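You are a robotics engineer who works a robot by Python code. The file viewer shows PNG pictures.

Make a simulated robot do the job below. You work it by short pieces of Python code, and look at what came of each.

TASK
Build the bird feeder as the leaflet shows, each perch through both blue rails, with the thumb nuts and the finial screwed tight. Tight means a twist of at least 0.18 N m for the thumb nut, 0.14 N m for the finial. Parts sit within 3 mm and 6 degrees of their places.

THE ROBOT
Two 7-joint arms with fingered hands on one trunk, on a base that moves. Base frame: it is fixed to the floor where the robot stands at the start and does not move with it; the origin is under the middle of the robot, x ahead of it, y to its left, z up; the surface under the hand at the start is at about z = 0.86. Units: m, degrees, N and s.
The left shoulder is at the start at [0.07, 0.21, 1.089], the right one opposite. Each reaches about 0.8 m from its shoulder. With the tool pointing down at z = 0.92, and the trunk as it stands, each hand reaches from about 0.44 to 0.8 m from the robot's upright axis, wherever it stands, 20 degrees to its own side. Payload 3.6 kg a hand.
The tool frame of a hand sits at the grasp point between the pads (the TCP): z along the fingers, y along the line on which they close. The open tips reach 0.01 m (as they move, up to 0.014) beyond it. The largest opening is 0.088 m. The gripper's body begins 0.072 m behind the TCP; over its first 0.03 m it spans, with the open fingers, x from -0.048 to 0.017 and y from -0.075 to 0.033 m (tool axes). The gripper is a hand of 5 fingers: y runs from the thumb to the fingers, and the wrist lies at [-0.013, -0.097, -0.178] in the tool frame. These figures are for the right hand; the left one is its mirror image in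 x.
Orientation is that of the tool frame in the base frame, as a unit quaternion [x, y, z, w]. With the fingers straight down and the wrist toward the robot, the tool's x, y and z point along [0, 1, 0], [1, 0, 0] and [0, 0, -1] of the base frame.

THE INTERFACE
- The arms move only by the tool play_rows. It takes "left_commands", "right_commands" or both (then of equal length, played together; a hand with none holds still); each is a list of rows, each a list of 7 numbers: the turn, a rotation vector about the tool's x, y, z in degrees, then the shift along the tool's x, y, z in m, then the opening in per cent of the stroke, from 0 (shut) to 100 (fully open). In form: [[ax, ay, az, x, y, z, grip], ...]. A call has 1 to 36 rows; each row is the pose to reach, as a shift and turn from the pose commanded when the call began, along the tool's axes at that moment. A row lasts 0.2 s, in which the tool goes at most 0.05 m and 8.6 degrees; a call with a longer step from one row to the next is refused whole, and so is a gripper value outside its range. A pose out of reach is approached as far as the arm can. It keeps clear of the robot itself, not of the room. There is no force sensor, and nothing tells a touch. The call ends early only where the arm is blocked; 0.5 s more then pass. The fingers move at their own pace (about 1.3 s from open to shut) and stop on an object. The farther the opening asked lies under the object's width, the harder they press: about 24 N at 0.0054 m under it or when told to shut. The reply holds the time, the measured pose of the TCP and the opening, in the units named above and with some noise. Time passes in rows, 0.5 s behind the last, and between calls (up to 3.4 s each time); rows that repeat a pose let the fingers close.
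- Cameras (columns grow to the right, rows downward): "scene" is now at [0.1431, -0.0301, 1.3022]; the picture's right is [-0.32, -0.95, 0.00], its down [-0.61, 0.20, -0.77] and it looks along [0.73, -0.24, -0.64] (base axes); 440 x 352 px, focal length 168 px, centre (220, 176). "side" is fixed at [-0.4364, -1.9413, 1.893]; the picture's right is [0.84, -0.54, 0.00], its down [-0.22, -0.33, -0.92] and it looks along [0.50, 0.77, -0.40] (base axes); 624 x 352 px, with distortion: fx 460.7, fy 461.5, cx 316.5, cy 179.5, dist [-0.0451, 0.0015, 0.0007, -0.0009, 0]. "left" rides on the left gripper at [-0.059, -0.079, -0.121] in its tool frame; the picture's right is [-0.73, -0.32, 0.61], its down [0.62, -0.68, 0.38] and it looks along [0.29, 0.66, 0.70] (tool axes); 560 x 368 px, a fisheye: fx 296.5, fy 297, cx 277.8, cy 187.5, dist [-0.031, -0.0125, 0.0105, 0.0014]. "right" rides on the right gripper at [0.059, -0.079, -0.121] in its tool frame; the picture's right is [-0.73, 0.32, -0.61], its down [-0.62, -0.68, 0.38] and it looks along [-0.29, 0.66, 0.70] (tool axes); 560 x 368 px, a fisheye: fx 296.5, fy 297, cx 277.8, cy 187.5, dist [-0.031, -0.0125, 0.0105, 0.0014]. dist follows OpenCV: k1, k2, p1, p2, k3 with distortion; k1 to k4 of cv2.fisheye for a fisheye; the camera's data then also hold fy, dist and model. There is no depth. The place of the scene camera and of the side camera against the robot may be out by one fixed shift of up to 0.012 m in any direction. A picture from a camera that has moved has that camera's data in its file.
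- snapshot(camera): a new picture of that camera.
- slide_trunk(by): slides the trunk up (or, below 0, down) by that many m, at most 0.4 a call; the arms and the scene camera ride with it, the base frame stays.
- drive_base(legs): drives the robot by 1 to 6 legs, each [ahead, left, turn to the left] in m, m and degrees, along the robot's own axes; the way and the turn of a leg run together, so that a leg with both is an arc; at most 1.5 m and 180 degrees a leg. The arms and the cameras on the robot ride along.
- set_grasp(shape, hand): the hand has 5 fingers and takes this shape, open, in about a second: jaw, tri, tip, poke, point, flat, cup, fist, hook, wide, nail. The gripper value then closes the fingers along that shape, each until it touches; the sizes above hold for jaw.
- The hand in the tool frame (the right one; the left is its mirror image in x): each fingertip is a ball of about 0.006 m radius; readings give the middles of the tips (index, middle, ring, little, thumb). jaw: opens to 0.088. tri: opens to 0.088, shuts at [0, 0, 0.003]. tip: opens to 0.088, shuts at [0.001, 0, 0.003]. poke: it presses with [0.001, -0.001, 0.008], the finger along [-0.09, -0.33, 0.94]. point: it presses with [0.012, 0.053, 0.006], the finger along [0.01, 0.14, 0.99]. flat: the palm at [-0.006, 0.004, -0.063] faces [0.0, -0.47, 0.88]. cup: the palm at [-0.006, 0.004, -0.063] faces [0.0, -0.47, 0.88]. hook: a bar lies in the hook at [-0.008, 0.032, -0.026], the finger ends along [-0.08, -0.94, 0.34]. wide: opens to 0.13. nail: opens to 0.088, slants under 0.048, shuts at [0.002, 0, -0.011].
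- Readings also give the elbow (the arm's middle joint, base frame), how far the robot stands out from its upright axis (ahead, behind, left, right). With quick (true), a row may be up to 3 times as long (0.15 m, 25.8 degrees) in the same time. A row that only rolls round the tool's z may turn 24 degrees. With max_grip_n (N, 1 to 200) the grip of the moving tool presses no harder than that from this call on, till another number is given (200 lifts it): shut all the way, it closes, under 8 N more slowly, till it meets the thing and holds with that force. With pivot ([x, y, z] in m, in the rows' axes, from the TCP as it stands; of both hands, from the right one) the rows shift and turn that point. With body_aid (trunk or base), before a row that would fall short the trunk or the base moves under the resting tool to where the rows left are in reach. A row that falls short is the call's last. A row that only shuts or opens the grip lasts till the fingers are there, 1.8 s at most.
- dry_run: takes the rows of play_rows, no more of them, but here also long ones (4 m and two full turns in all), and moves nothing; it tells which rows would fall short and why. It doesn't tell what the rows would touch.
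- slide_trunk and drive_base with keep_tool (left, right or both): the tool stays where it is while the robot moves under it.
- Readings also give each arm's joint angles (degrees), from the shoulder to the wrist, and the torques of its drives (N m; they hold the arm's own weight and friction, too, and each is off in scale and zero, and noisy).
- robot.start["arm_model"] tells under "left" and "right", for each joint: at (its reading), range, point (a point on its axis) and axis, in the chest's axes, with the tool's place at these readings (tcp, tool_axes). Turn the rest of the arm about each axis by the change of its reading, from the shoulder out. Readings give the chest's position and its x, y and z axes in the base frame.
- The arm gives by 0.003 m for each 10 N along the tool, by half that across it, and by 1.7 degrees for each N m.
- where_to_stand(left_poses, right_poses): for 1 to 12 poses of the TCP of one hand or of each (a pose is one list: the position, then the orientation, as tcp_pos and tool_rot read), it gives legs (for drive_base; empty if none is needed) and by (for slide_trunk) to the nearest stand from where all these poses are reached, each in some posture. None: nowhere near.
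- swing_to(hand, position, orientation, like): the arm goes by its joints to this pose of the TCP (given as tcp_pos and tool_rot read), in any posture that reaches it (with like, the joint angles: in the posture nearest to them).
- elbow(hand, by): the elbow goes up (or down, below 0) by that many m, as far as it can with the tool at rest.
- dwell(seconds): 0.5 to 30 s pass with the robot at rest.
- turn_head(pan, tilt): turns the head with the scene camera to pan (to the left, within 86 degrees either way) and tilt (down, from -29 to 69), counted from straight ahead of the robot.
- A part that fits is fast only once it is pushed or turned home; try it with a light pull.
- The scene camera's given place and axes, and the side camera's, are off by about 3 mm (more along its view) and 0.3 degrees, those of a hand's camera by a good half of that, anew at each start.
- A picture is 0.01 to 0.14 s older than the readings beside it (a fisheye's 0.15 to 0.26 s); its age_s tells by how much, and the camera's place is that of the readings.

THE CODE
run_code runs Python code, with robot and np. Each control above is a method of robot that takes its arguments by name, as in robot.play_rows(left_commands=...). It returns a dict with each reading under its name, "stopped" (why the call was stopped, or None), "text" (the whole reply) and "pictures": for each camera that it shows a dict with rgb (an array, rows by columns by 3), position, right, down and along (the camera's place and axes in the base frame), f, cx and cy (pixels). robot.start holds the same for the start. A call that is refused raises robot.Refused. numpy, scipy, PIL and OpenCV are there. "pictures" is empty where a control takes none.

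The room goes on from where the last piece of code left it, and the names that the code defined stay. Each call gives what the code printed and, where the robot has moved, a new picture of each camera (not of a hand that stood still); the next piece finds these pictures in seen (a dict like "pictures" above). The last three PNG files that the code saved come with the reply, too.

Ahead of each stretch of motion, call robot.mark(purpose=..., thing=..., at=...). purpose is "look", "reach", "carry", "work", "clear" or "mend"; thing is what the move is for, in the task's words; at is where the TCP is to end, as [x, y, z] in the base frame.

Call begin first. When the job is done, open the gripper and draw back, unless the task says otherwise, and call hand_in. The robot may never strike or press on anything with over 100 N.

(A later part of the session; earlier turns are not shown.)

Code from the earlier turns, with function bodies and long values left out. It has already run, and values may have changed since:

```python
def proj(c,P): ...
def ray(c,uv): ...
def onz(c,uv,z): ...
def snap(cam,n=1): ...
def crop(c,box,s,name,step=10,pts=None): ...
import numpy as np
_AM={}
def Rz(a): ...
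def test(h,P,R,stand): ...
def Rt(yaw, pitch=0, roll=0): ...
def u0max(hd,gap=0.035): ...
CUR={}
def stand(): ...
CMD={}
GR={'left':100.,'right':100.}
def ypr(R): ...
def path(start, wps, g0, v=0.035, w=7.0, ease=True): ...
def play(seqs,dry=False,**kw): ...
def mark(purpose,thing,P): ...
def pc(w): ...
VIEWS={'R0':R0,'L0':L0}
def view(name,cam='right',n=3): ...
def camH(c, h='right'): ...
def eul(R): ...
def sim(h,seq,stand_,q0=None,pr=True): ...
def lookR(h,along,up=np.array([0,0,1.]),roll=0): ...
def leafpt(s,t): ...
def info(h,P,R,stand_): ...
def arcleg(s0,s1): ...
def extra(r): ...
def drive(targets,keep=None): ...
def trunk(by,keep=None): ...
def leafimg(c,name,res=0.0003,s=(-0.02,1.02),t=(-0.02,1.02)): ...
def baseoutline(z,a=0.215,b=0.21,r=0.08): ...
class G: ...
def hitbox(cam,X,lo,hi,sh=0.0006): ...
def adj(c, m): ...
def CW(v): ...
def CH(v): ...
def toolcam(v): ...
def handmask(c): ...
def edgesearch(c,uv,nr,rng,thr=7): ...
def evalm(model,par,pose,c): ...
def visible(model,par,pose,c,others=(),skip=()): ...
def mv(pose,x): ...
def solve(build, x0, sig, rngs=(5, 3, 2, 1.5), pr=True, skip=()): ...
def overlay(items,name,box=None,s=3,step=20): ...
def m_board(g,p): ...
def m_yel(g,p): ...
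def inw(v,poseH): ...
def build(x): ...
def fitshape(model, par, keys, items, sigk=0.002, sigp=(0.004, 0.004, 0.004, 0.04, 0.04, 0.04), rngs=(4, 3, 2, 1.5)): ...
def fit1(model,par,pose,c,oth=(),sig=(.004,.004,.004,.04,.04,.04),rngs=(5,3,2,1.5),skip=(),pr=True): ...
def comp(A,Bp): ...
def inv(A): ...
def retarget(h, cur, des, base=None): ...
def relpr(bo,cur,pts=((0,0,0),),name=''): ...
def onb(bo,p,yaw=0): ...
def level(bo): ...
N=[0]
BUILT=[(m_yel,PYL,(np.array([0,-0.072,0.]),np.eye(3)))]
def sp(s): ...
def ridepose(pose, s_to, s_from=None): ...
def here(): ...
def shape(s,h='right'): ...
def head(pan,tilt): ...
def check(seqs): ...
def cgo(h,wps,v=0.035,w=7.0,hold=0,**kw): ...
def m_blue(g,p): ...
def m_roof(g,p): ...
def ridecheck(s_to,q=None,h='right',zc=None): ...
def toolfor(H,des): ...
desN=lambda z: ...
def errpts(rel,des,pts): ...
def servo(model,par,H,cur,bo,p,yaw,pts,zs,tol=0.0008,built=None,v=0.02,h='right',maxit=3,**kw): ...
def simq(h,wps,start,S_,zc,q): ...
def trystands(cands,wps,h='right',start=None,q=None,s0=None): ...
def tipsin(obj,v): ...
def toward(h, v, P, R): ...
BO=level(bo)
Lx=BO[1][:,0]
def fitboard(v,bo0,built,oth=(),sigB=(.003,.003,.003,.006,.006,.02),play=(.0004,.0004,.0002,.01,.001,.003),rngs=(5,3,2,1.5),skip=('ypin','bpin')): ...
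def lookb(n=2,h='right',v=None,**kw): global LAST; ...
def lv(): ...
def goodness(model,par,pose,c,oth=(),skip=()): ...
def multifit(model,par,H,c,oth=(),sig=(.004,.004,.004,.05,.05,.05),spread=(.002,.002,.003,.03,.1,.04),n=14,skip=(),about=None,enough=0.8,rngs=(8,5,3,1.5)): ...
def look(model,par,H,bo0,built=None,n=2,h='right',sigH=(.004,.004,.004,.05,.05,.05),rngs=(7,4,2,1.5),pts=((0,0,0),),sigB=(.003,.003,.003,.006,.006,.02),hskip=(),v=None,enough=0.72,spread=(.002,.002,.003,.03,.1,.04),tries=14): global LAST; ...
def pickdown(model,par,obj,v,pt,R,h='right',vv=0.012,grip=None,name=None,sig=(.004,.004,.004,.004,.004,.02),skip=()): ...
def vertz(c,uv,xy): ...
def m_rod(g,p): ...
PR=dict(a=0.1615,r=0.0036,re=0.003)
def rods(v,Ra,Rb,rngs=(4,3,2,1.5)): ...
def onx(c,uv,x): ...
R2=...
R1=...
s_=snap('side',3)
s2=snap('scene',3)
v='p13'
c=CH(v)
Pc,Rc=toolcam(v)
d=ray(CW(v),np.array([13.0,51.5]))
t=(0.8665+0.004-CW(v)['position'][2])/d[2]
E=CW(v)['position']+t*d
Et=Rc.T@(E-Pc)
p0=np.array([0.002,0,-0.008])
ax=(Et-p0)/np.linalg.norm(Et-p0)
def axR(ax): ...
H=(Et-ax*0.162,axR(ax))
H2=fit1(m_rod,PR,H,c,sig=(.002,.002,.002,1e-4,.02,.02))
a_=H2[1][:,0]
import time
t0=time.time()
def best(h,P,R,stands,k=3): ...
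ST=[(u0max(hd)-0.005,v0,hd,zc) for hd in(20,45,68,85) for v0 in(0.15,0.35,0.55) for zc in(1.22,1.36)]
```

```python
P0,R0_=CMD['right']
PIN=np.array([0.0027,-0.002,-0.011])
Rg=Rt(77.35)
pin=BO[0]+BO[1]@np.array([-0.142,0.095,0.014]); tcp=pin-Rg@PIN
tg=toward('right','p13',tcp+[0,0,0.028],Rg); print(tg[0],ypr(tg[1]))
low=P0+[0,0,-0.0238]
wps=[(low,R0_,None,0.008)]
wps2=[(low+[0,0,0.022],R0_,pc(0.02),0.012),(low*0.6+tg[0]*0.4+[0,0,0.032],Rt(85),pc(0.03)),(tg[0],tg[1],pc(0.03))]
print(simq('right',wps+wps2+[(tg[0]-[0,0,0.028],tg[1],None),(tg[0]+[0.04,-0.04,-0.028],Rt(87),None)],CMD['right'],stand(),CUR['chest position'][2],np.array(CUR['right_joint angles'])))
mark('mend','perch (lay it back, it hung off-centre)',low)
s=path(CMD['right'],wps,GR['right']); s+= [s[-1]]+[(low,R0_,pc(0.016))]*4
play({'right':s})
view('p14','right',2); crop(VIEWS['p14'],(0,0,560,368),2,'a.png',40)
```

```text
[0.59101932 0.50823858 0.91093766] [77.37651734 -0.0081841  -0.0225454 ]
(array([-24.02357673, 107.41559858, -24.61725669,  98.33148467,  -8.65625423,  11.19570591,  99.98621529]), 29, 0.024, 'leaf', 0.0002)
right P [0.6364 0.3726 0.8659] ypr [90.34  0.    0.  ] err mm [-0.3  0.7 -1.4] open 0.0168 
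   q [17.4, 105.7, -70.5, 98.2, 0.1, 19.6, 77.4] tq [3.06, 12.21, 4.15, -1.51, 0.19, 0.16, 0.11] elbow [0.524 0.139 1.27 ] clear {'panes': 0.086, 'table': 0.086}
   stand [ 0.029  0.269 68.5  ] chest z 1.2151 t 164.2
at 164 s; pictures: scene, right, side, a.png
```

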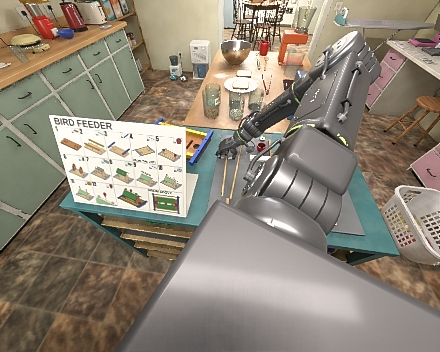

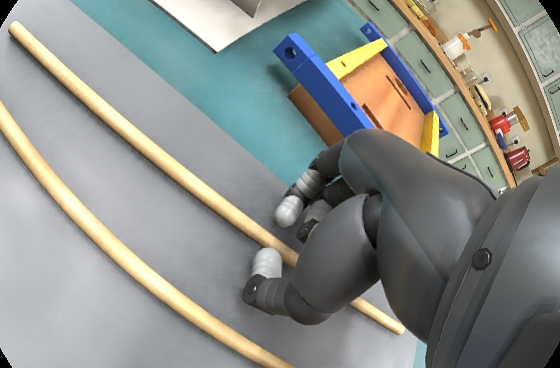

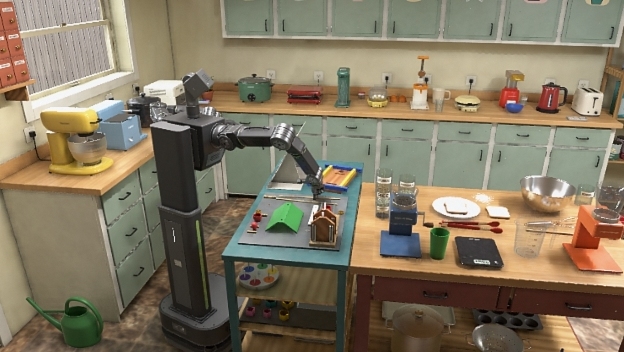

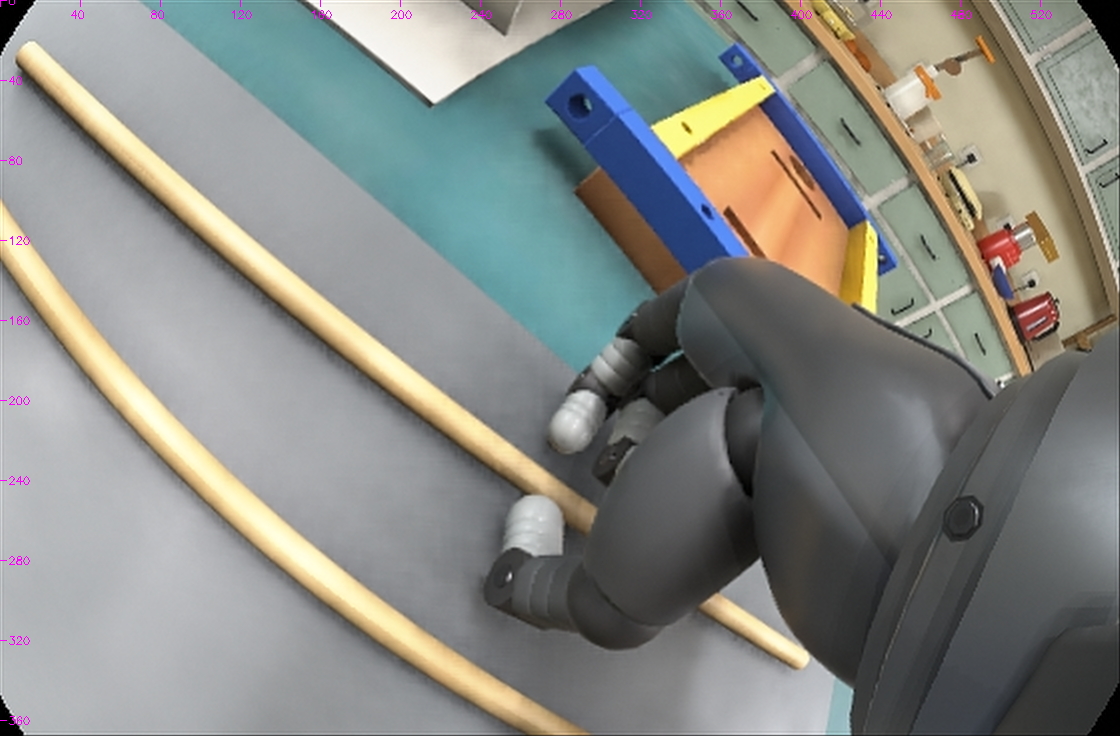

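```python
R1=fit1(m_rod,PR,R1,CW('p14'),sig=(.003,.003,.0003,1e-4,.002,.02)); print(R1[0],eul(R1[1]))
mark('reach','blue rail (to turn the base board)',tcp)
cgo('right',wps2,hold=2)
bo=lookb(); overlay(LAST[:1],'a.png',(100,40,440,320),3)
print(tipsin(bo,lv()))
```

```text
fit n/med px: [(69, 0.55)]
   sd mm [0.64 0.18 0.27] deg [0.01 0.11 0.08]
[0.60497219 0.37319246 0.87067802] [1.0675729  0.02121032 0.00005777]
right P [0.5888 0.5077 0.9088] ypr [77.4  -0.31  0.1 ] err mm [-2.2 -0.6 -2.1] open 0.0293 
   q [-29.1, 117.7, -19.1, 110.7, 4.0, -4.8, 105.1] tq [8.15, 8.67, 3.63, -1.25, -0.1, -0.04, 0.07] elbow [0.538 0.236 1.319] clear {'leaf': 0.027}
   stand [ 0.029  0.269 68.5  ] chest z 1.2151 t 166.3
   fit n/med px: [(66, 0.12), (73, 0.12), (104, 0.12), (114, 0.13)]
   board [0.7134 0.6275 0.8749] [77.22 -0.16  0.05] sd [0.16 0.15 0.19] play [[0.0, 0.0, 0.0], [0.2, 0.3, 0.0], [-0.0, 0.0, 0.0], [-0.1, -0.2, -0.1]]
tips in part frame [[-122.1, 95.1, 43.8], [-145.5, 86.8, 72.1], [-164.0, 95.0, 43.9]] tcp [-142.9   93.9   32.6]
((array([-0.14293135,  0.09387814,  0.03256533]), array([[-0.00383153,  0.99996413, -0.00755377],
       [ 0.99998936,  0.00385083,  0.00254131],
       [ 0.00257031, -0.00754395, -0.99996824]])), array([[-0.12205058,  0.09512925,  0.04381113],
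       [-0.14550605,  0.08676666,  0.07206796],
       [-0.14800625,  0.07294104,  0.0782519 ],
       [-0.14911572,  0.06212002,  0.08473299],
       [-0.16395059,  0.09496841,  0.04392723]]))
at 166 s; pictures: scene, right, side, a.png
```

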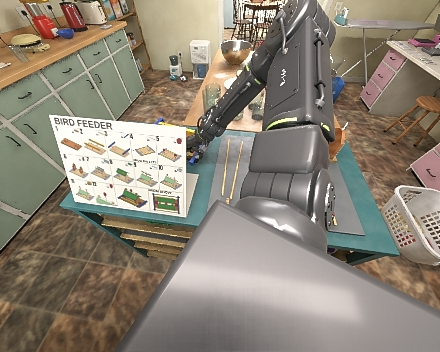

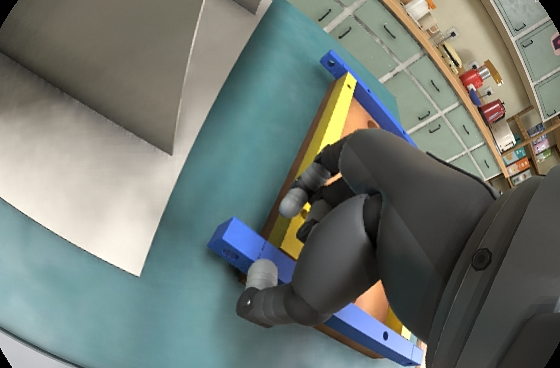

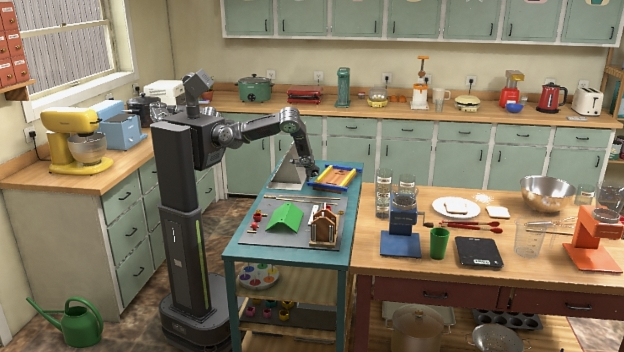

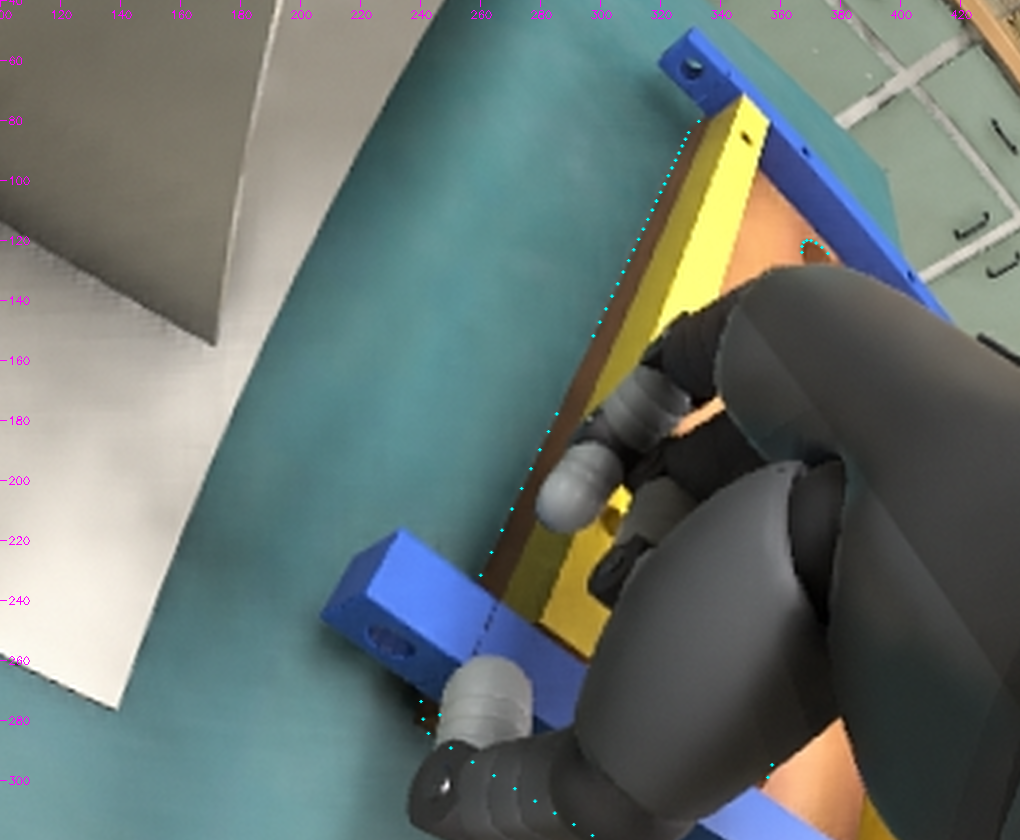

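```python
P0,R0_=CMD['right']; low=P0+[0,0,-0.029]+Lx*0.0008
s=path(CMD['right'],[(low,R0_,None,0.014)],GR['right']); s+=[(low,R0_,0)]*5
play({'right':s},max_grip_n=10)
view('t0','right',1); print(VIEWS['t0']['tips'][[0,4]])
d=np.array([0.689,-0.725,0])*0.046
mark('work','base board (turn it for the perches)',low+d)
cgo('right',[(low+d,Rz(8.5)@R0_,None)],v=0.008,hold=1)
N[0]+=1; view(lv(),'right',2)
# board guess from the pinch
g=comp(toolcam(lv()),comp(inv(toolcam('t0')),BO)); print(g[0],eul(g[1]))
crop(VIEWS[lv()],(100,20,460,368),2.8,'a.png',20)
```

```text
right P [0.5895 0.5124 0.8816] ypr [77.4  -0.15  0.05] err mm [-1.7  3.4 -0.3] open 0.012 
   q [-37.4, 114.0, -12.1, 107.7, 3.1, -6.3, 103.3] tq [8.06, 8.14, 3.92, -0.65, -0.02, 0.22, 0.14] elbow [0.544 0.242 1.294] clear {'leaf': 0.021, 'table': 0.1}
   stand [ 0.029  0.269 68.5  ] chest z 1.2151 t 169.9
[[ 0.0029  0.0097 -0.0108]
 [ 0.0018 -0.0135 -0.0116]]
right P [0.6206 0.4787 0.8821] ypr [85.91  0.06  0.15] err mm [-2.3  3.   0.2] open 0.0119 
   q [-27.4, 109.1, -21.9, 100.5, -2.3, 8.0, 96.3] tq [6.63, 9.56, 3.3, -1.18, 0.05, -0.01, 0.1] elbow [0.545 0.208 1.283] clear {'leaf': 0.079, 'table': 0.101}
   stand [ 0.029  0.269 68.5  ] chest z 1.2151 t 171.9
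[0.72337182 0.61129697 0.87738938] [85.86252426 -0.09887972 -0.02598656]
at 172 s; pictures: scene, right, side, a.png
```

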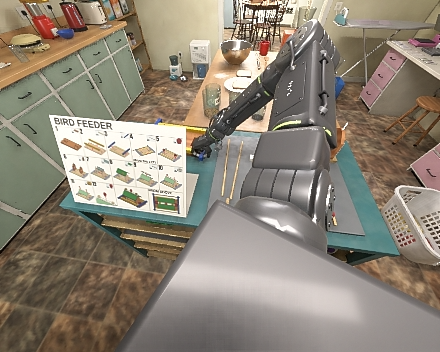

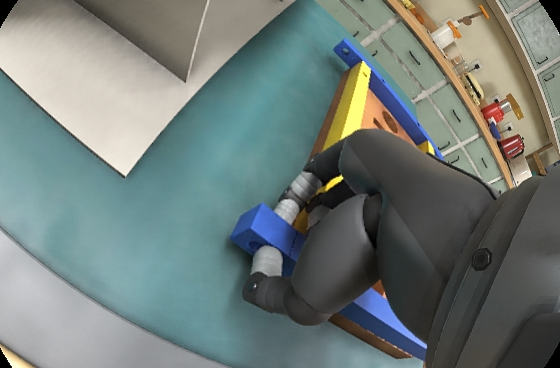

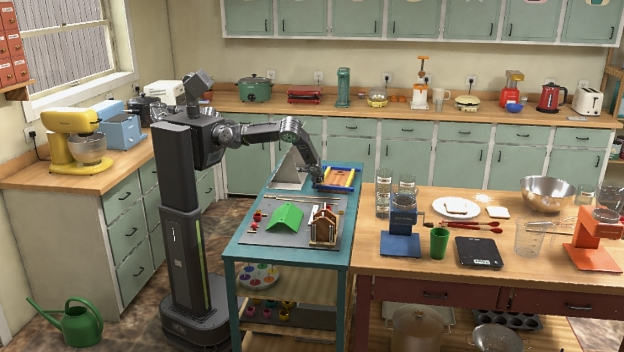

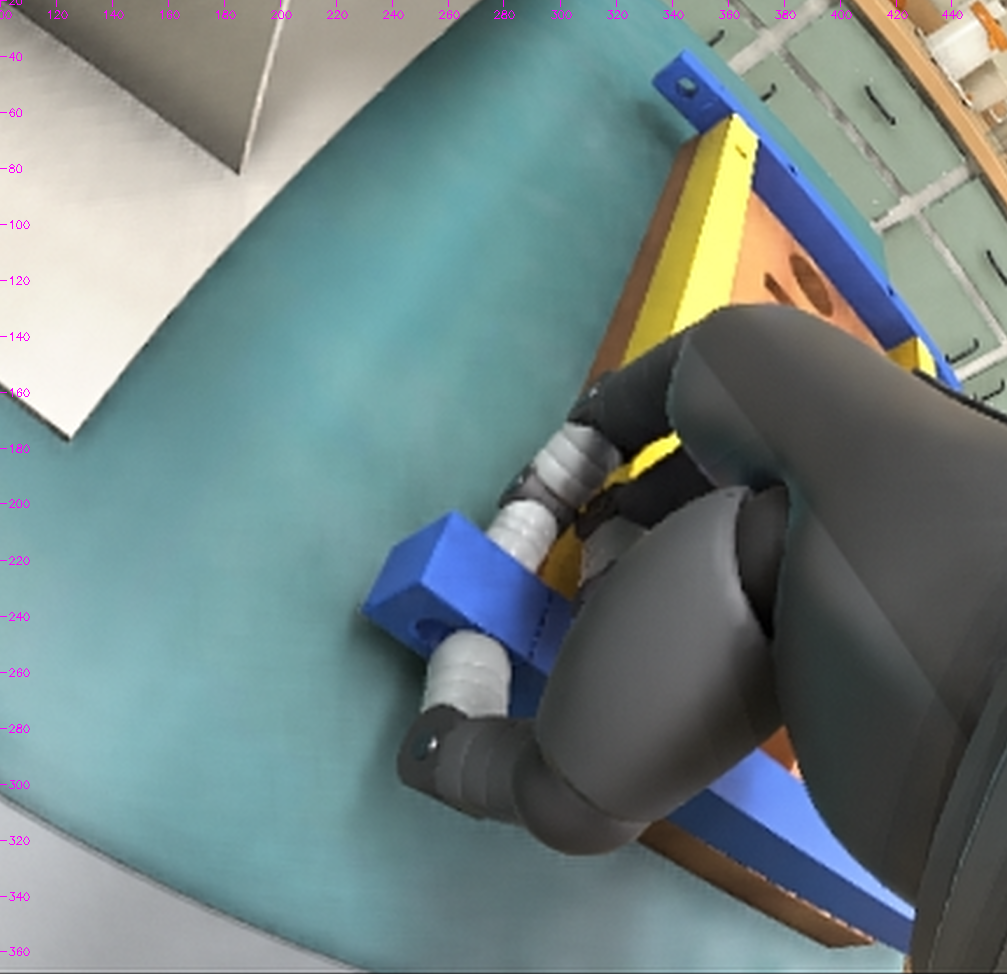

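```python
BO0=BO
v=lv(); bestb=None
pinw=g[0]+g[1]@np.array([-0.142,0.095,0.014])
for dy in (-3,-1.5,0,1.5,3):
    g2=(pinw+Rz(dy)@(g[0]-pinw),Rz(dy)@g[1])
    b_,it=fitboard(v,g2,BUILT,rngs=(7,4,2,1.5)); sc_=np.mean([goodness(*i[:4],i[4]) for i in it if visible(*i)[2].sum()>5]); print(dy,sc_)
    if bestb is None or sc_>bestb[0]: bestb=(sc_,b_,it)
bo=bestb[1]; LAST=bestb[2]; overlay(LAST,'a.png',(200,20,460,368),3)
for y in(0.103,-0.103): print([ (bo[0]+bo[1]@np.array([x,y,0.01])).round(3) for x in(-0.48,-0.39,-0.15,0.15)])
```

```text
fit n/med px: [(51, 0.59), (33, 0.82), (107, 0.72), (40, 0.55)]
   board [0.7301 0.6044 0.8791] [82.65  0.45  0.07] sd [0.23 0.32 0.34] play [[0.0, 0.0, 0.0], [0.0, -0.4, 0.1], [-0.2, -0.0, -0.1], [0.1, 0.0, 0.0]]
-3 0.3778914712738242
   fit n/med px: [(65, 0.18), (1, 0.3), (86, 0.16), (121, 0.21), (42, 0.26)]
   board [0.7238 0.6146 0.8762] [86.02 -0.07  0.04] sd [0.22 0.28 0.33] play [[-0.0, 0.0, -0.0], [0.1, 0.6, 0.0], [0.7, 0.0, 0.1], [0.6, 0.2, 0.1]]
-1.5 0.8600169610855094
   fit n/med px: [(67, 0.17), (2, 0.22), (62, 0.18), (124, 0.17), (41, 0.2)]
   board [0.7238 0.6148 0.8761] [86.1  -0.14  0.08] sd [0.22 0.28 0.34] play [[-0.0, 0.0, -0.0], [0.1, 0.4, 0.0], [0.3, 0.1, 0.1], [0.4, 0.4, 0.1]]
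0 0.8751075268817204
   fit n/med px: [(68, 0.17), (2, 0.22), (62, 0.18), (124, 0.16), (41, 0.19)]
   board [0.7238 0.6148 0.8761] [86.1  -0.14  0.08] sd [0.22 0.29 0.34] play [[-0.0, 0.0, -0.0], [0.1, 0.4, 0.0], [0.3, 0.1, 0.1], [0.4, 0.4, 0.1]]
1.5 0.8751075268817204
   fit n/med px: [(55, 0.64), (7, 0.25), (45, 0.63), (101, 0.39), (41, 0.49)]
   board [0.7159 0.6138 0.8779] [88.28  0.41  0.9 ] sd [0.25 0.25 0.27] play [[0.0, 0.0, -0.0], [0.1, 0.5, -0.0], [-0.0, 0.0, 0.0], [0.6, 0.2, 0.1]]
3 0.4405845335623679
[array([0.588, 0.143, 0.885]), array([0.595, 0.233, 0.885]), array([0.611, 0.472, 0.886]), array([0.631, 0.771, 0.887])]
[array([0.794, 0.129, 0.885]), array([0.8  , 0.219, 0.885]), array([0.816, 0.458, 0.886]), array([0.837, 0.757, 0.886])]
at 172 s; pictures: a.png
```

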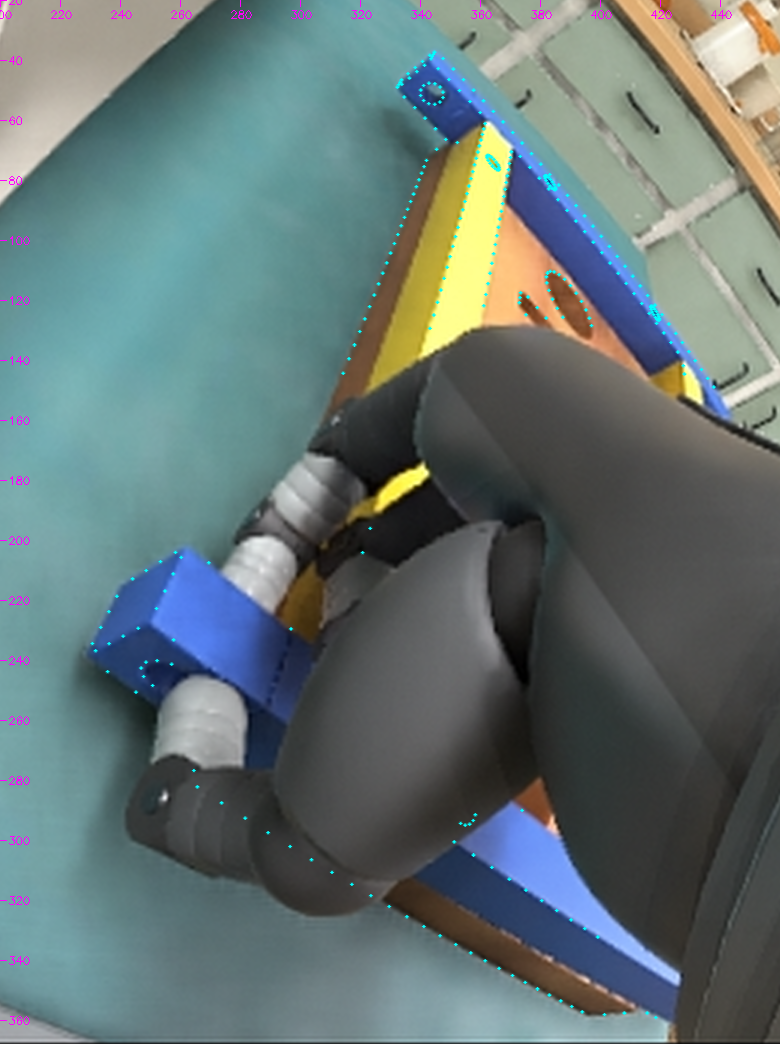

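```python
P0,R0_=CMD['right']; d=np.array([0.78,-0.63,0])*0.015
P1=P0+d; R1_=Rz(2.9)@R0_
mark('work','base board (turn it for the perches)',P1)
s=path(CMD['right'],[(P1,R1_,None,0.006)],GR['right']); s+=[s[-1]]+[(P1,R1_,pc(0.028))]*4
play({'right':s})
g=comp(comp((P1,R1_),inv((P0,R0_))),bo)
N[0]+=1; view(lv(),'right',2); BO=g; bo=lookb(v=lv(),rngs=(7,4,2,1.5)); BO=bo
overlay(LAST,'a.png',(200,20,460,368),3)
for y in(0.103,-0.103): print([ (bo[0]+bo[1]@np.array([x,y,0.01])).round(3) for x in(-0.48,-0.39,-0.15,0.15)])
```

```text
right P [0.6341 0.4678 0.8803] ypr [88.74 -0.11 -0.04] err mm [-0.5  1.5 -1.6] open 0.0275 
   q [-25.4, 107.7, -23.8, 97.0, -3.6, 13.1, 93.7] tq [6.57, 10.6, 3.92, -1.35, 0.13, 0.03, 0.16] elbow [0.546 0.201 1.278] clear {'leaf': 0.099, 'table': 0.101}
   stand [ 0.029  0.269 68.5  ] chest z 1.2151 t 174.9
   fit n/med px: [(70, 0.2), (2, 0.27), (66, 0.14), (126, 0.15), (29, 0.71)]
   board [0.7291 0.6087 0.8756] [89.01 -0.03  0.03] sd [0.23 0.3  0.35] play [[-0.0, 0.0, -0.0], [0.0, -0.0, 0.0], [0.3, 0.1, 0.1], [-0.3, -0.0, -0.0]]
[array([0.618, 0.131, 0.885]), array([0.619, 0.221, 0.885]), array([0.624, 0.46 , 0.886]), array([0.629, 0.76 , 0.886])]
[array([0.824, 0.127, 0.885]), array([0.825, 0.217, 0.885]), array([0.83 , 0.457, 0.886]), array([0.835, 0.757, 0.886])]
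at 175 s; pictures: scene, right, side, a.png
```

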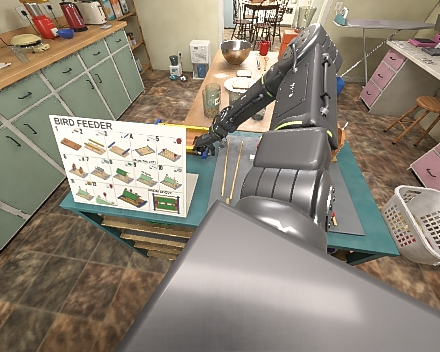

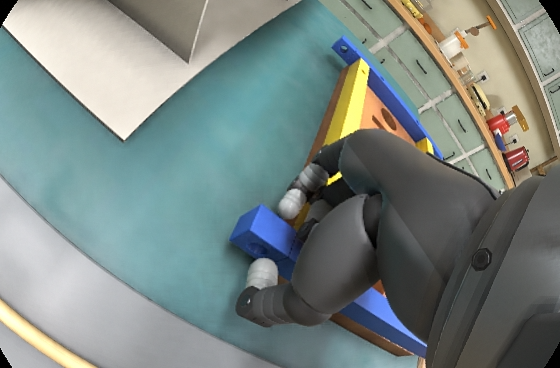

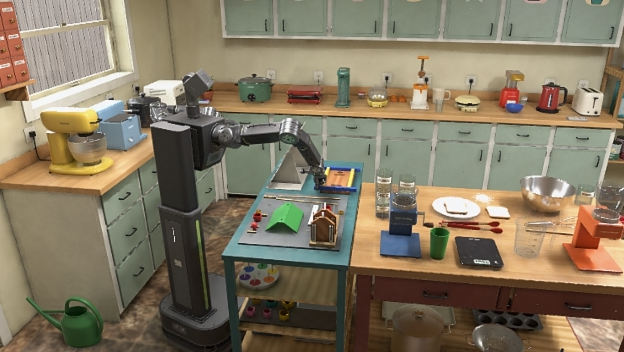

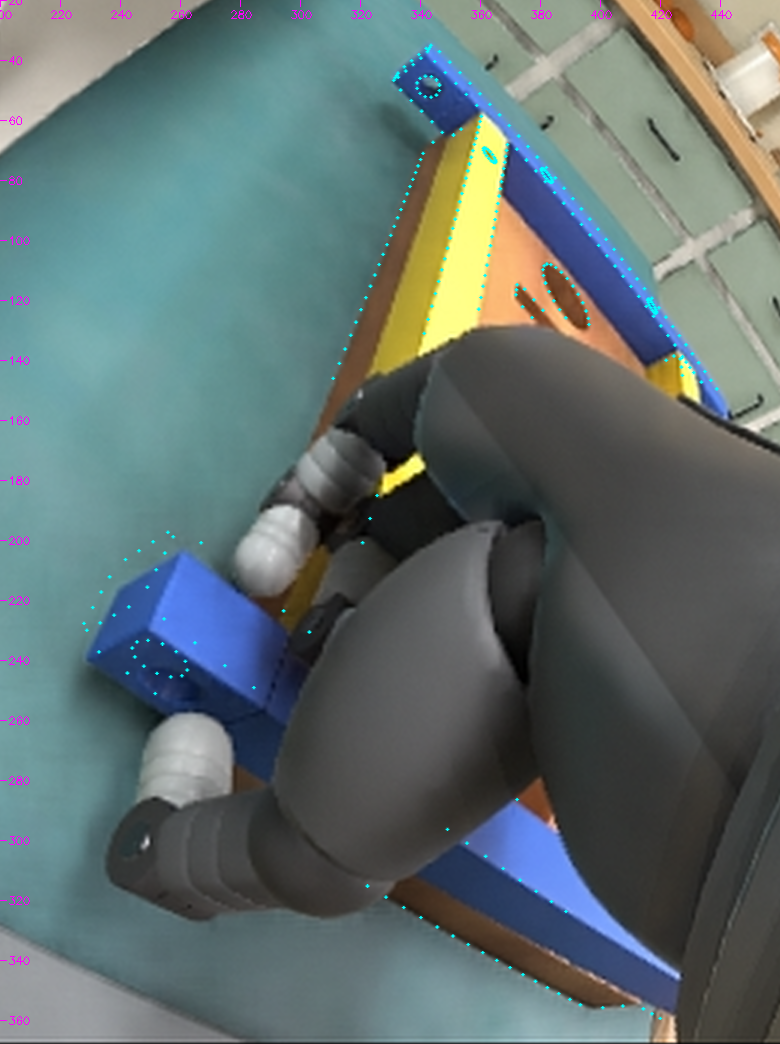

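```python
vp='v%d'%(N[0]-1)
g=comp(toolcam(lv()),comp(inv(toolcam(vp)),bestb[1]))
BO=g; bo=lookb(v=lv(),rngs=(5,3,2,1.5)); BO=bo
overlay(LAST,'a.png',(200,20,460,368),3)
def multiboard(v,g,n=10,spread=(.003,.003,.002,0,0,.01),enough=0.8,oth=()):
    global LAST
    best=(-1,); rs=np.random.RandomState(1)
    import io,contextlib
    for k in range(n):
        with contextlib.redirect_stdout(io.StringIO()):
            b_,it=fitboard(v,mv(g,rs.randn(6)*spread*(k>0)),BUILT,oth,rngs=(7,4,2,1.5))
        ok=tot=0
        for i in it:
            nv=visible(*i)[2].sum()
            if nv>5: ok+=goodness(*i)*nv; tot+=nv
        sc_=ok/tot
        if sc_>best[0]: best=(sc_,b_,it)
        if sc_>=enough: break
    LAST=best[2]; print('   board',best[1][0].round(4),eul(best[1][1]).round(2),'good %.2f'%best[0],'tries',k+1); return best[1]
multiboard(lv(),BO)
for y in(0.103,-0.103): print([ (bo[0]+bo[1]@np.array([x,y,0.01])).round(3) for x in(-0.48,-0.39,-0.15,0.15)])
```

```text
fit n/med px: [(70, 0.15), (4, 0.14), (64, 0.16), (126, 0.13), (47, 0.36)]
   board [0.7301 0.6088 0.8752] [89.66 -0.27  0.04] sd [0.21 0.29 0.34] play [[-0.0, 0.1, -0.0], [0.2, 0.4, 0.1], [0.6, 0.0, 0.1], [0.3, 0.0, 0.0]]
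   board [0.7302 0.609  0.875 ] [89.69 -0.34  0.06] good 0.90 tries 1
[array([0.624, 0.129, 0.883]), array([0.625, 0.219, 0.883]), array([0.626, 0.459, 0.885]), array([0.628, 0.759, 0.886])]
[array([0.83 , 0.128, 0.883]), array([0.831, 0.218, 0.883]), array([0.832, 0.458, 0.884]), array([0.834, 0.758, 0.886])]
at 175 s; pictures: a.png
```

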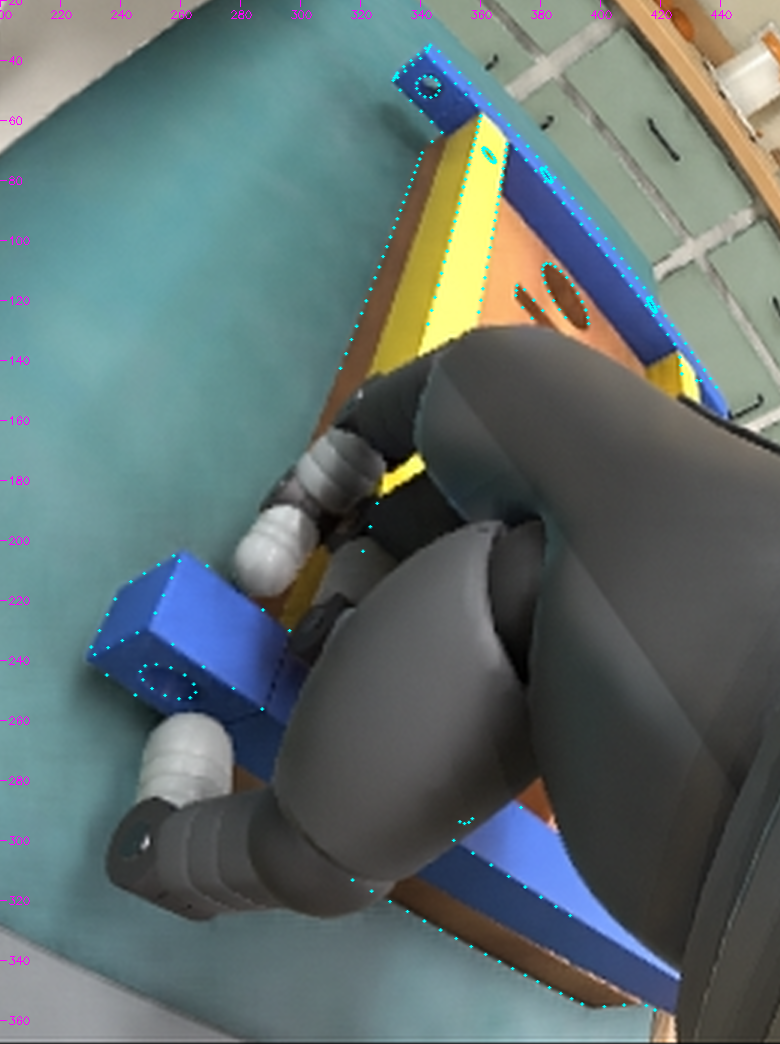

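```python
BO=(np.array([0.7301,0.6088,0.8755]),Rz(89.67)); Lx=BO[1][:,0]; Sx=-BO[1][:,1]
print('strut corner',onz(CW(vp),np.array([184,82.]),0.862),'base corner',onz(CW(vp),np.array([125,176.]),0.862))
def rodtool(C_,yaw,pit=0,pin=np.array([0.0027,-0.0015,-0.007])):
    R=Rt(yaw,pit); return C_-R@pin,R
def plan(pit0,pit1):
    w=[(CMD['right'][0]+[0,0,0.03],CMD['right'][1],None),(*rodtool(np.array([0.605,0.373,0.90]),91),None),(*rodtool(np.array([0.605,0.373,0.8705]),91),None),(*rodtool(np.array([0.605,0.365,0.93]),85),None),(*rodtool(np.array([0.61,0.36,0.93]),0,pit0),None),(*rodtool(np.array([0.625,0.29,0.8855]),0,pit0),None),(*rodtool(np.array([0.626,0.44,0.8855]),0,pit1),None)]
    return w
q0=np.array(CUR['right_joint angles'])
for S_ in [stand(),(0.0,0.15,60),(0.02,0.1,50),(0.03,0.15,68),(0.03,0.2,68),(-0.03,0.2,50)]:
  for zc in(1.215,1.30):
    for p0,p1 in[(0,-25),(-20,-20)]:
        w=plan(p0,p1); print(np.round(S_,2),zc,p0,p1,[ (r[0].round(0).astype(int).tolist(),r[1:]) for r in [simq('right',w[:6],CMD['right'],S_,zc,q0),simq('right',w,CMD['right'],S_,zc,q0)]])
```

```text
strut corner [0.52877544 0.55757845 0.862     ] base corner [0.53950562 0.47532349 0.862     ]
[ 0.03  0.27 68.5 ] 1.215 0 -25 [([34, 112, -88, 126, 23, -52, 128], (13, 0.054, 'leaf', 0.0001)), ([37, 90, -62, 102, 71, -65, 87], (13, 0.054, 'leaf', 0.0001))]
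[ 0.03  0.27 68.5 ] 1.215 -20 -20 [([-17, 124, -54, 115, 54, -15, 121], (9, 0.074, 'leaf', 0.0001)), ([-44, 132, -19, 105, 85, -22, 110], (9, 0.054, 'leaf', 0.0001))]
[ 0.03  0.27 68.5 ] 1.3 0 -25 [([95, 107, -146, 114, 14, -55, 119], (1, 0.054, 'leaf', 0.0002)), ([97, 78, -142, 92, 73, -44, 94], (1, 0.054, 'leaf', 0.0002))]
[ 0.03  0.27 68.5 ] 1.3 -20 -20 [([51, 101, -105, 105, 53, -36, 99], (13, 0.074, 'leaf', 0.0001)), ([58, 82, -96, 96, 59, -53, 99], (13, 0.062, 'leaf', 0.0001))]
[ 0.    0.15 60.  ] 1.215 0 -25 [([-58, 111, 18, 110, 43, -60, 122], (1, 0.054, 'leaf', 0.0054)), ([-65, 146, 10, 77, 125, -35, 76], (1, 0.054, 'leaf', 0.0273))]
[ 0.    0.15 60.  ] 1.215 -20 -20 [([-53, 142, -13, 98, 105, -17, 91], (1, 0.074, 'leaf', 0.0054)), ([-65, 146, 11, 80, 113, -34, 87], (1, 0.059, 'leaf', 0.0221))]
[ 0.    0.15 60.  ] 1.3 0 -25 [([-65, 146, -23, 101, 163, 21, 37], (1, 0.089, 'leaf', 0.1653)), ([-65, 146, -4, 83, 163, -16, 42], (1, 0.087, 'leaf', 0.1653))]
[ 0.    0.15 60.  ] 1.3 -20 -20 [([-65, 146, -17, 94, 163, -1, 39], (1, 0.089, 'leaf', 0.1653)), ([-65, 146, -5, 84, 163, -12, 41], (1, 0.089, 'leaf', 0.1653))]
[ 0.02  0.1  50.  ] 1.215 0 -25 [([-65, 146, 18, 101, 58, -48, 134], (1, 0.063, 'leaf', 0.0804)), ([-65, 146, 30, 85, 104, -42, 91], (1, 0.063, 'leaf', 0.1157))]
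[ 0.02  0.1  50.  ] 1.215 -20 -20 [([-61, 146, -3, 101, 25, -10, 171], (1, 0.056, 'panes', 0.1337)), ([-65, 146, 12, 97, 27, -16, 171], (1, 0.056, 'panes', 0.1748))]
[ 0.02  0.1  50.  ] 1.3 0 -25 [([-65, 146, -7, 98, 163, 18, 26], (1, 0.087, 'panes', 0.1694)), ([-65, 146, 8, 85, 163, -14, 35], (1, 0.087, 'panes', 0.2122))]
[ 0.02  0.1  50.  ] 1.3 -20 -20 [([-65, 146, -3, 91, 163, -6, 32], (1, 0.091, 'panes', 0.1386)), ([-65, 146, 7, 86, 163, -10, 33], (1, 0.091, 'panes', 0.2165))]
[ 0.03  0.15 68.  ] 1.215 0 -25 [([-39, 121, -17, 120, 37, -51, 146], (11, 0.054, 'leaf', 0.0001)), ([-62, 132, 12, 84, 109, -39, 88], (4, 0.054, 'leaf', 0.0002))]
[ 0.03  0.15 68.  ] 1.215 -20 -20 [([-46, 140, -27, 109, 76, -10, 123], (1, 0.074, 'leaf', 0.0002)), ([-60, 143, 0, 88, 112, -29, 94], (1, 0.055, 'leaf', 0.0002))]
[ 0.03  0.15 68.  ] 1.3 0 -25 [([-65, 126, -6, 109, 30, -47, 162], (1, 0.054, 'leaf', 0.0554)), ([-65, 146, -8, 87, 113, -14, 100], (1, 0.054, 'leaf', 0.0861))]
[ 0.03  0.15 68.  ] 1.3 -20 -20 [([-65, 103, 14, 99, 61, -41, 107], (1, 0.074, 'leaf', 0.0554)), ([-65, 146, -9, 83, 97, -15, 119], (1, 0.074, 'leaf', 0.1339))]
[ 0.03  0.2  68.  ] 1.215 0 -25 [([-12, 110, -41, 124, 31, -55, 137], (13, 0.054, 'leaf', 0.0002)), ([-59, 115, 20, 93, 89, -49, 93], (7, 0.054, 'leaf', 0.0002))]
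[ 0.03  0.2  68.  ] 1.215 -20 -20 [([-36, 131, -35, 112, 62, -14, 126], (1, 0.074, 'leaf', 0.0002)), ([-55, 143, -11, 96, 108, -20, 98], (1, 0.052, 'leaf', 0.0002))]
[ 0.03  0.2  68.  ] 1.3 0 -25 [([30, 90, -82, 112, 21, -60, 129], (1, 0.054, 'leaf', 0.0167)), ([44, 70, -71, 83, 64, -63, 87], (1, 0.054, 'leaf', 0.0167))]
[ 0.03  0.2  68.  ] 1.3 -20 -20 [([7, 93, -55, 103, 56, -44, 101], (1, 0.074, 'leaf', 0.0167)), ([25, 66, -45, 86, 50, -71, 88], (1, 0.062, 'leaf', 0.0167))]
[-0.03  0.2  50.  ] 1.215 0 -25 [([-65, 120, 24, 102, 46, -52, 117], (1, 0.054, 'leaf', 0.0378)), ([-65, 146, 18, 79, 117, -37, 75], (1, 0.054, 'leaf', 0.0598))]
[-0.03  0.2  50.  ] 1.215 -20 -20 [([-59, 146, -15, 93, 21, 4, 171], (1, 0.066, 'panes', 0.0929)), ([-65, 146, 1, 88, 23, -3, 171], (1, 0.066, 'panes', 0.1224))]
[-0.03  0.2  50.  ] 1.3 0 -25 [([-65, 146, -16, 97, 163, 19, 28], (1, 0.083, 'leaf', 0.1095)), ([-65, 146, 1, 83, 163, -16, 33], (1, 0.083, 'leaf', 0.15))]
[-0.03  0.2  50.  ] 1.3 -20 -20 [([-65, 146, -12, 89, 163, -5, 30], (1, 0.083, 'leaf', 0.1017)), ([-65, 146, 0, 84, 163, -11, 32], (1, 0.083, 'leaf', 0.1528))]
at 175 s; pictures: none, as the robot has not moved
```

```python
b=fitshape(m_rod,PR,['a','r'],[(R1,CW('p14'),[])],sigp=(.003,.003,.0003,1e-4,.002,.02)); print(b[0][2][0])
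PINR=np.array([0.0027,-0.002,-0.0068])
Rg=Rt(91); tcp=R1[0]-Rg@PINR
tg=toward('right','p14',tcp+[0,0,0.014],Rg) if False else (tcp+[0.0003,-0.002,0.016],Rg)
P0,R0_=CMD['right']
mark('reach','perch',tcp)
cgo('right',[(P0+[0,0,0.024],R0_,None,0.014),(P0*0.5+tg[0]*0.5+[0,0,0.028],Rt(90),pc(0.018)),(tg[0],Rg,pc(0.018))],hold=2)
N[0]+=1; view(lv(),'right',2)
o,g=multifit(m_rod,PR,R1,CW(lv()),sig=(.004,.004,.0005,1e-4,.003,.02),spread=(.003,.003,0,0,0,.01)); print(g,o[0],eul(o[1])); tipsin(o,lv())
overlay([(m_rod,PR,o,CW(lv()),[])],'a.png',(0,20,460,368),2.4)
```

```text
fit n/med px: [(93, 0.11)]
{'a': (161.96, 1.68), 'r': (2.5, 0.04)}
[0.60507715 0.37262404 0.87067181]
right P [0.6075 0.3759 0.8793] ypr [91.06 -0.19  0.18] err mm [-0.4  2.6 -0.6] open 0.0172 
   q [15.2, 109.7, -69.3, 106.1, 5.4, 15.9, 73.0] tq [2.94, 12.0, 3.36, -0.64, 0.09, 0.21, 0.16] elbow [0.516 0.135 1.294] clear {'leaf': 0.113, 'panes': 0.106, 'table': 0.099}
   stand [ 0.029  0.269 68.5  ] chest z 1.2151 t 176.8
0.9351851851851852 [0.60747631 0.37156549 0.86974928] [1.95668702 0.10256245 0.00220292]
tips in part frame [[-0.2, 20.5, 18.6], [8.6, 1.5, 48.9], [-0.5, -10.5, 19.6]] tcp [1.9 4.6 8.7]
at 177 s; pictures: scene, right, side, a.png
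```

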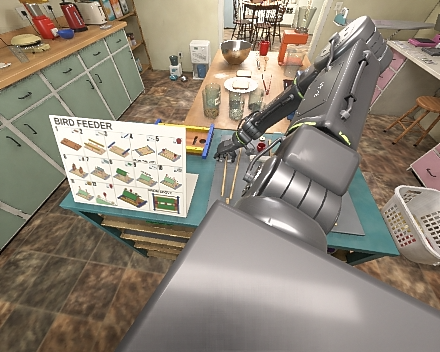

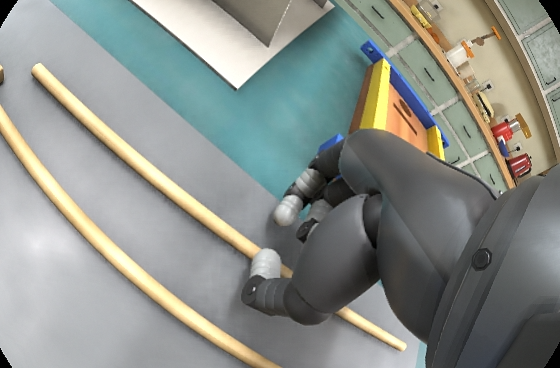

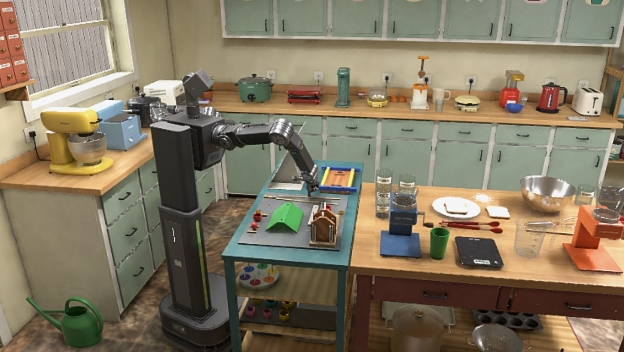

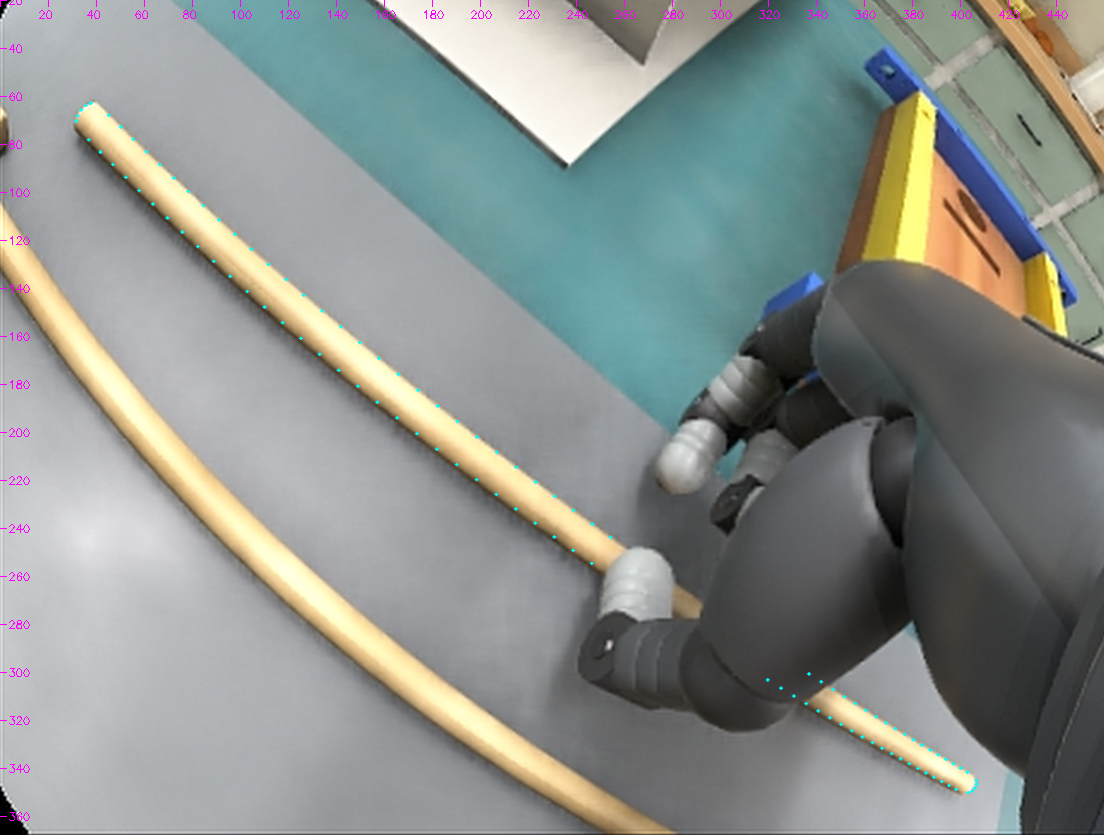

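```python
P0,R0_=CMD['right']; Rg=Rz(0.9)@R0_
mid=P0+np.array([0.0006,-0.0032,-0.005]); low=mid+[0,0,-0.0108]
s=path(CMD['right'],[(mid,Rg,None,0.008),(low,Rg,None,0.006)],GR['right']); s+=[s[-1]]
play({'right':s})
N[0]+=1; view(lv(),'right',2)
o,g=multifit(m_rod,PR,o,CW(lv()),sig=(.004,.004,.001,1e-4,.003,.02),spread=(.002,.002,0,0,0,.005)); print(g,o[0],eul(o[1])); tipsin(o,lv())
overlay([(m_rod,PR,o,CW(lv()),[])],'a.png',(0,20,460,368),2.4)
```

```text
right P [0.6086 0.3713 0.8642] ypr [92.04 -0.07 -0.15] err mm [0.1 1.3 0.1] open 0.0174 
   q [17.3, 107.4, -72.4, 104.4, 6.0, 16.1, 69.8] tq [2.62, 10.81, 2.43, -0.62, 0.14, 0.11, 0.01] elbow [0.523 0.133 1.28 ] clear {'leaf': 0.107, 'panes': 0.093, 'table': 0.083}
   stand [ 0.029  0.269 68.5  ] chest z 1.2152 t 177.6
0.9583333333333334 [0.60833757 0.36986409 0.8672123 ] [2.03395788 0.08991236 0.00176269]
tips in part frame [[-2.3, 17.1, 6.6], [6.6, -1.8, 37.0], [-2.2, -13.9, 7.6]] tcp [ 0.1  1.2 -3.2]
at 178 s; pictures: scene, right, side, a.png
```

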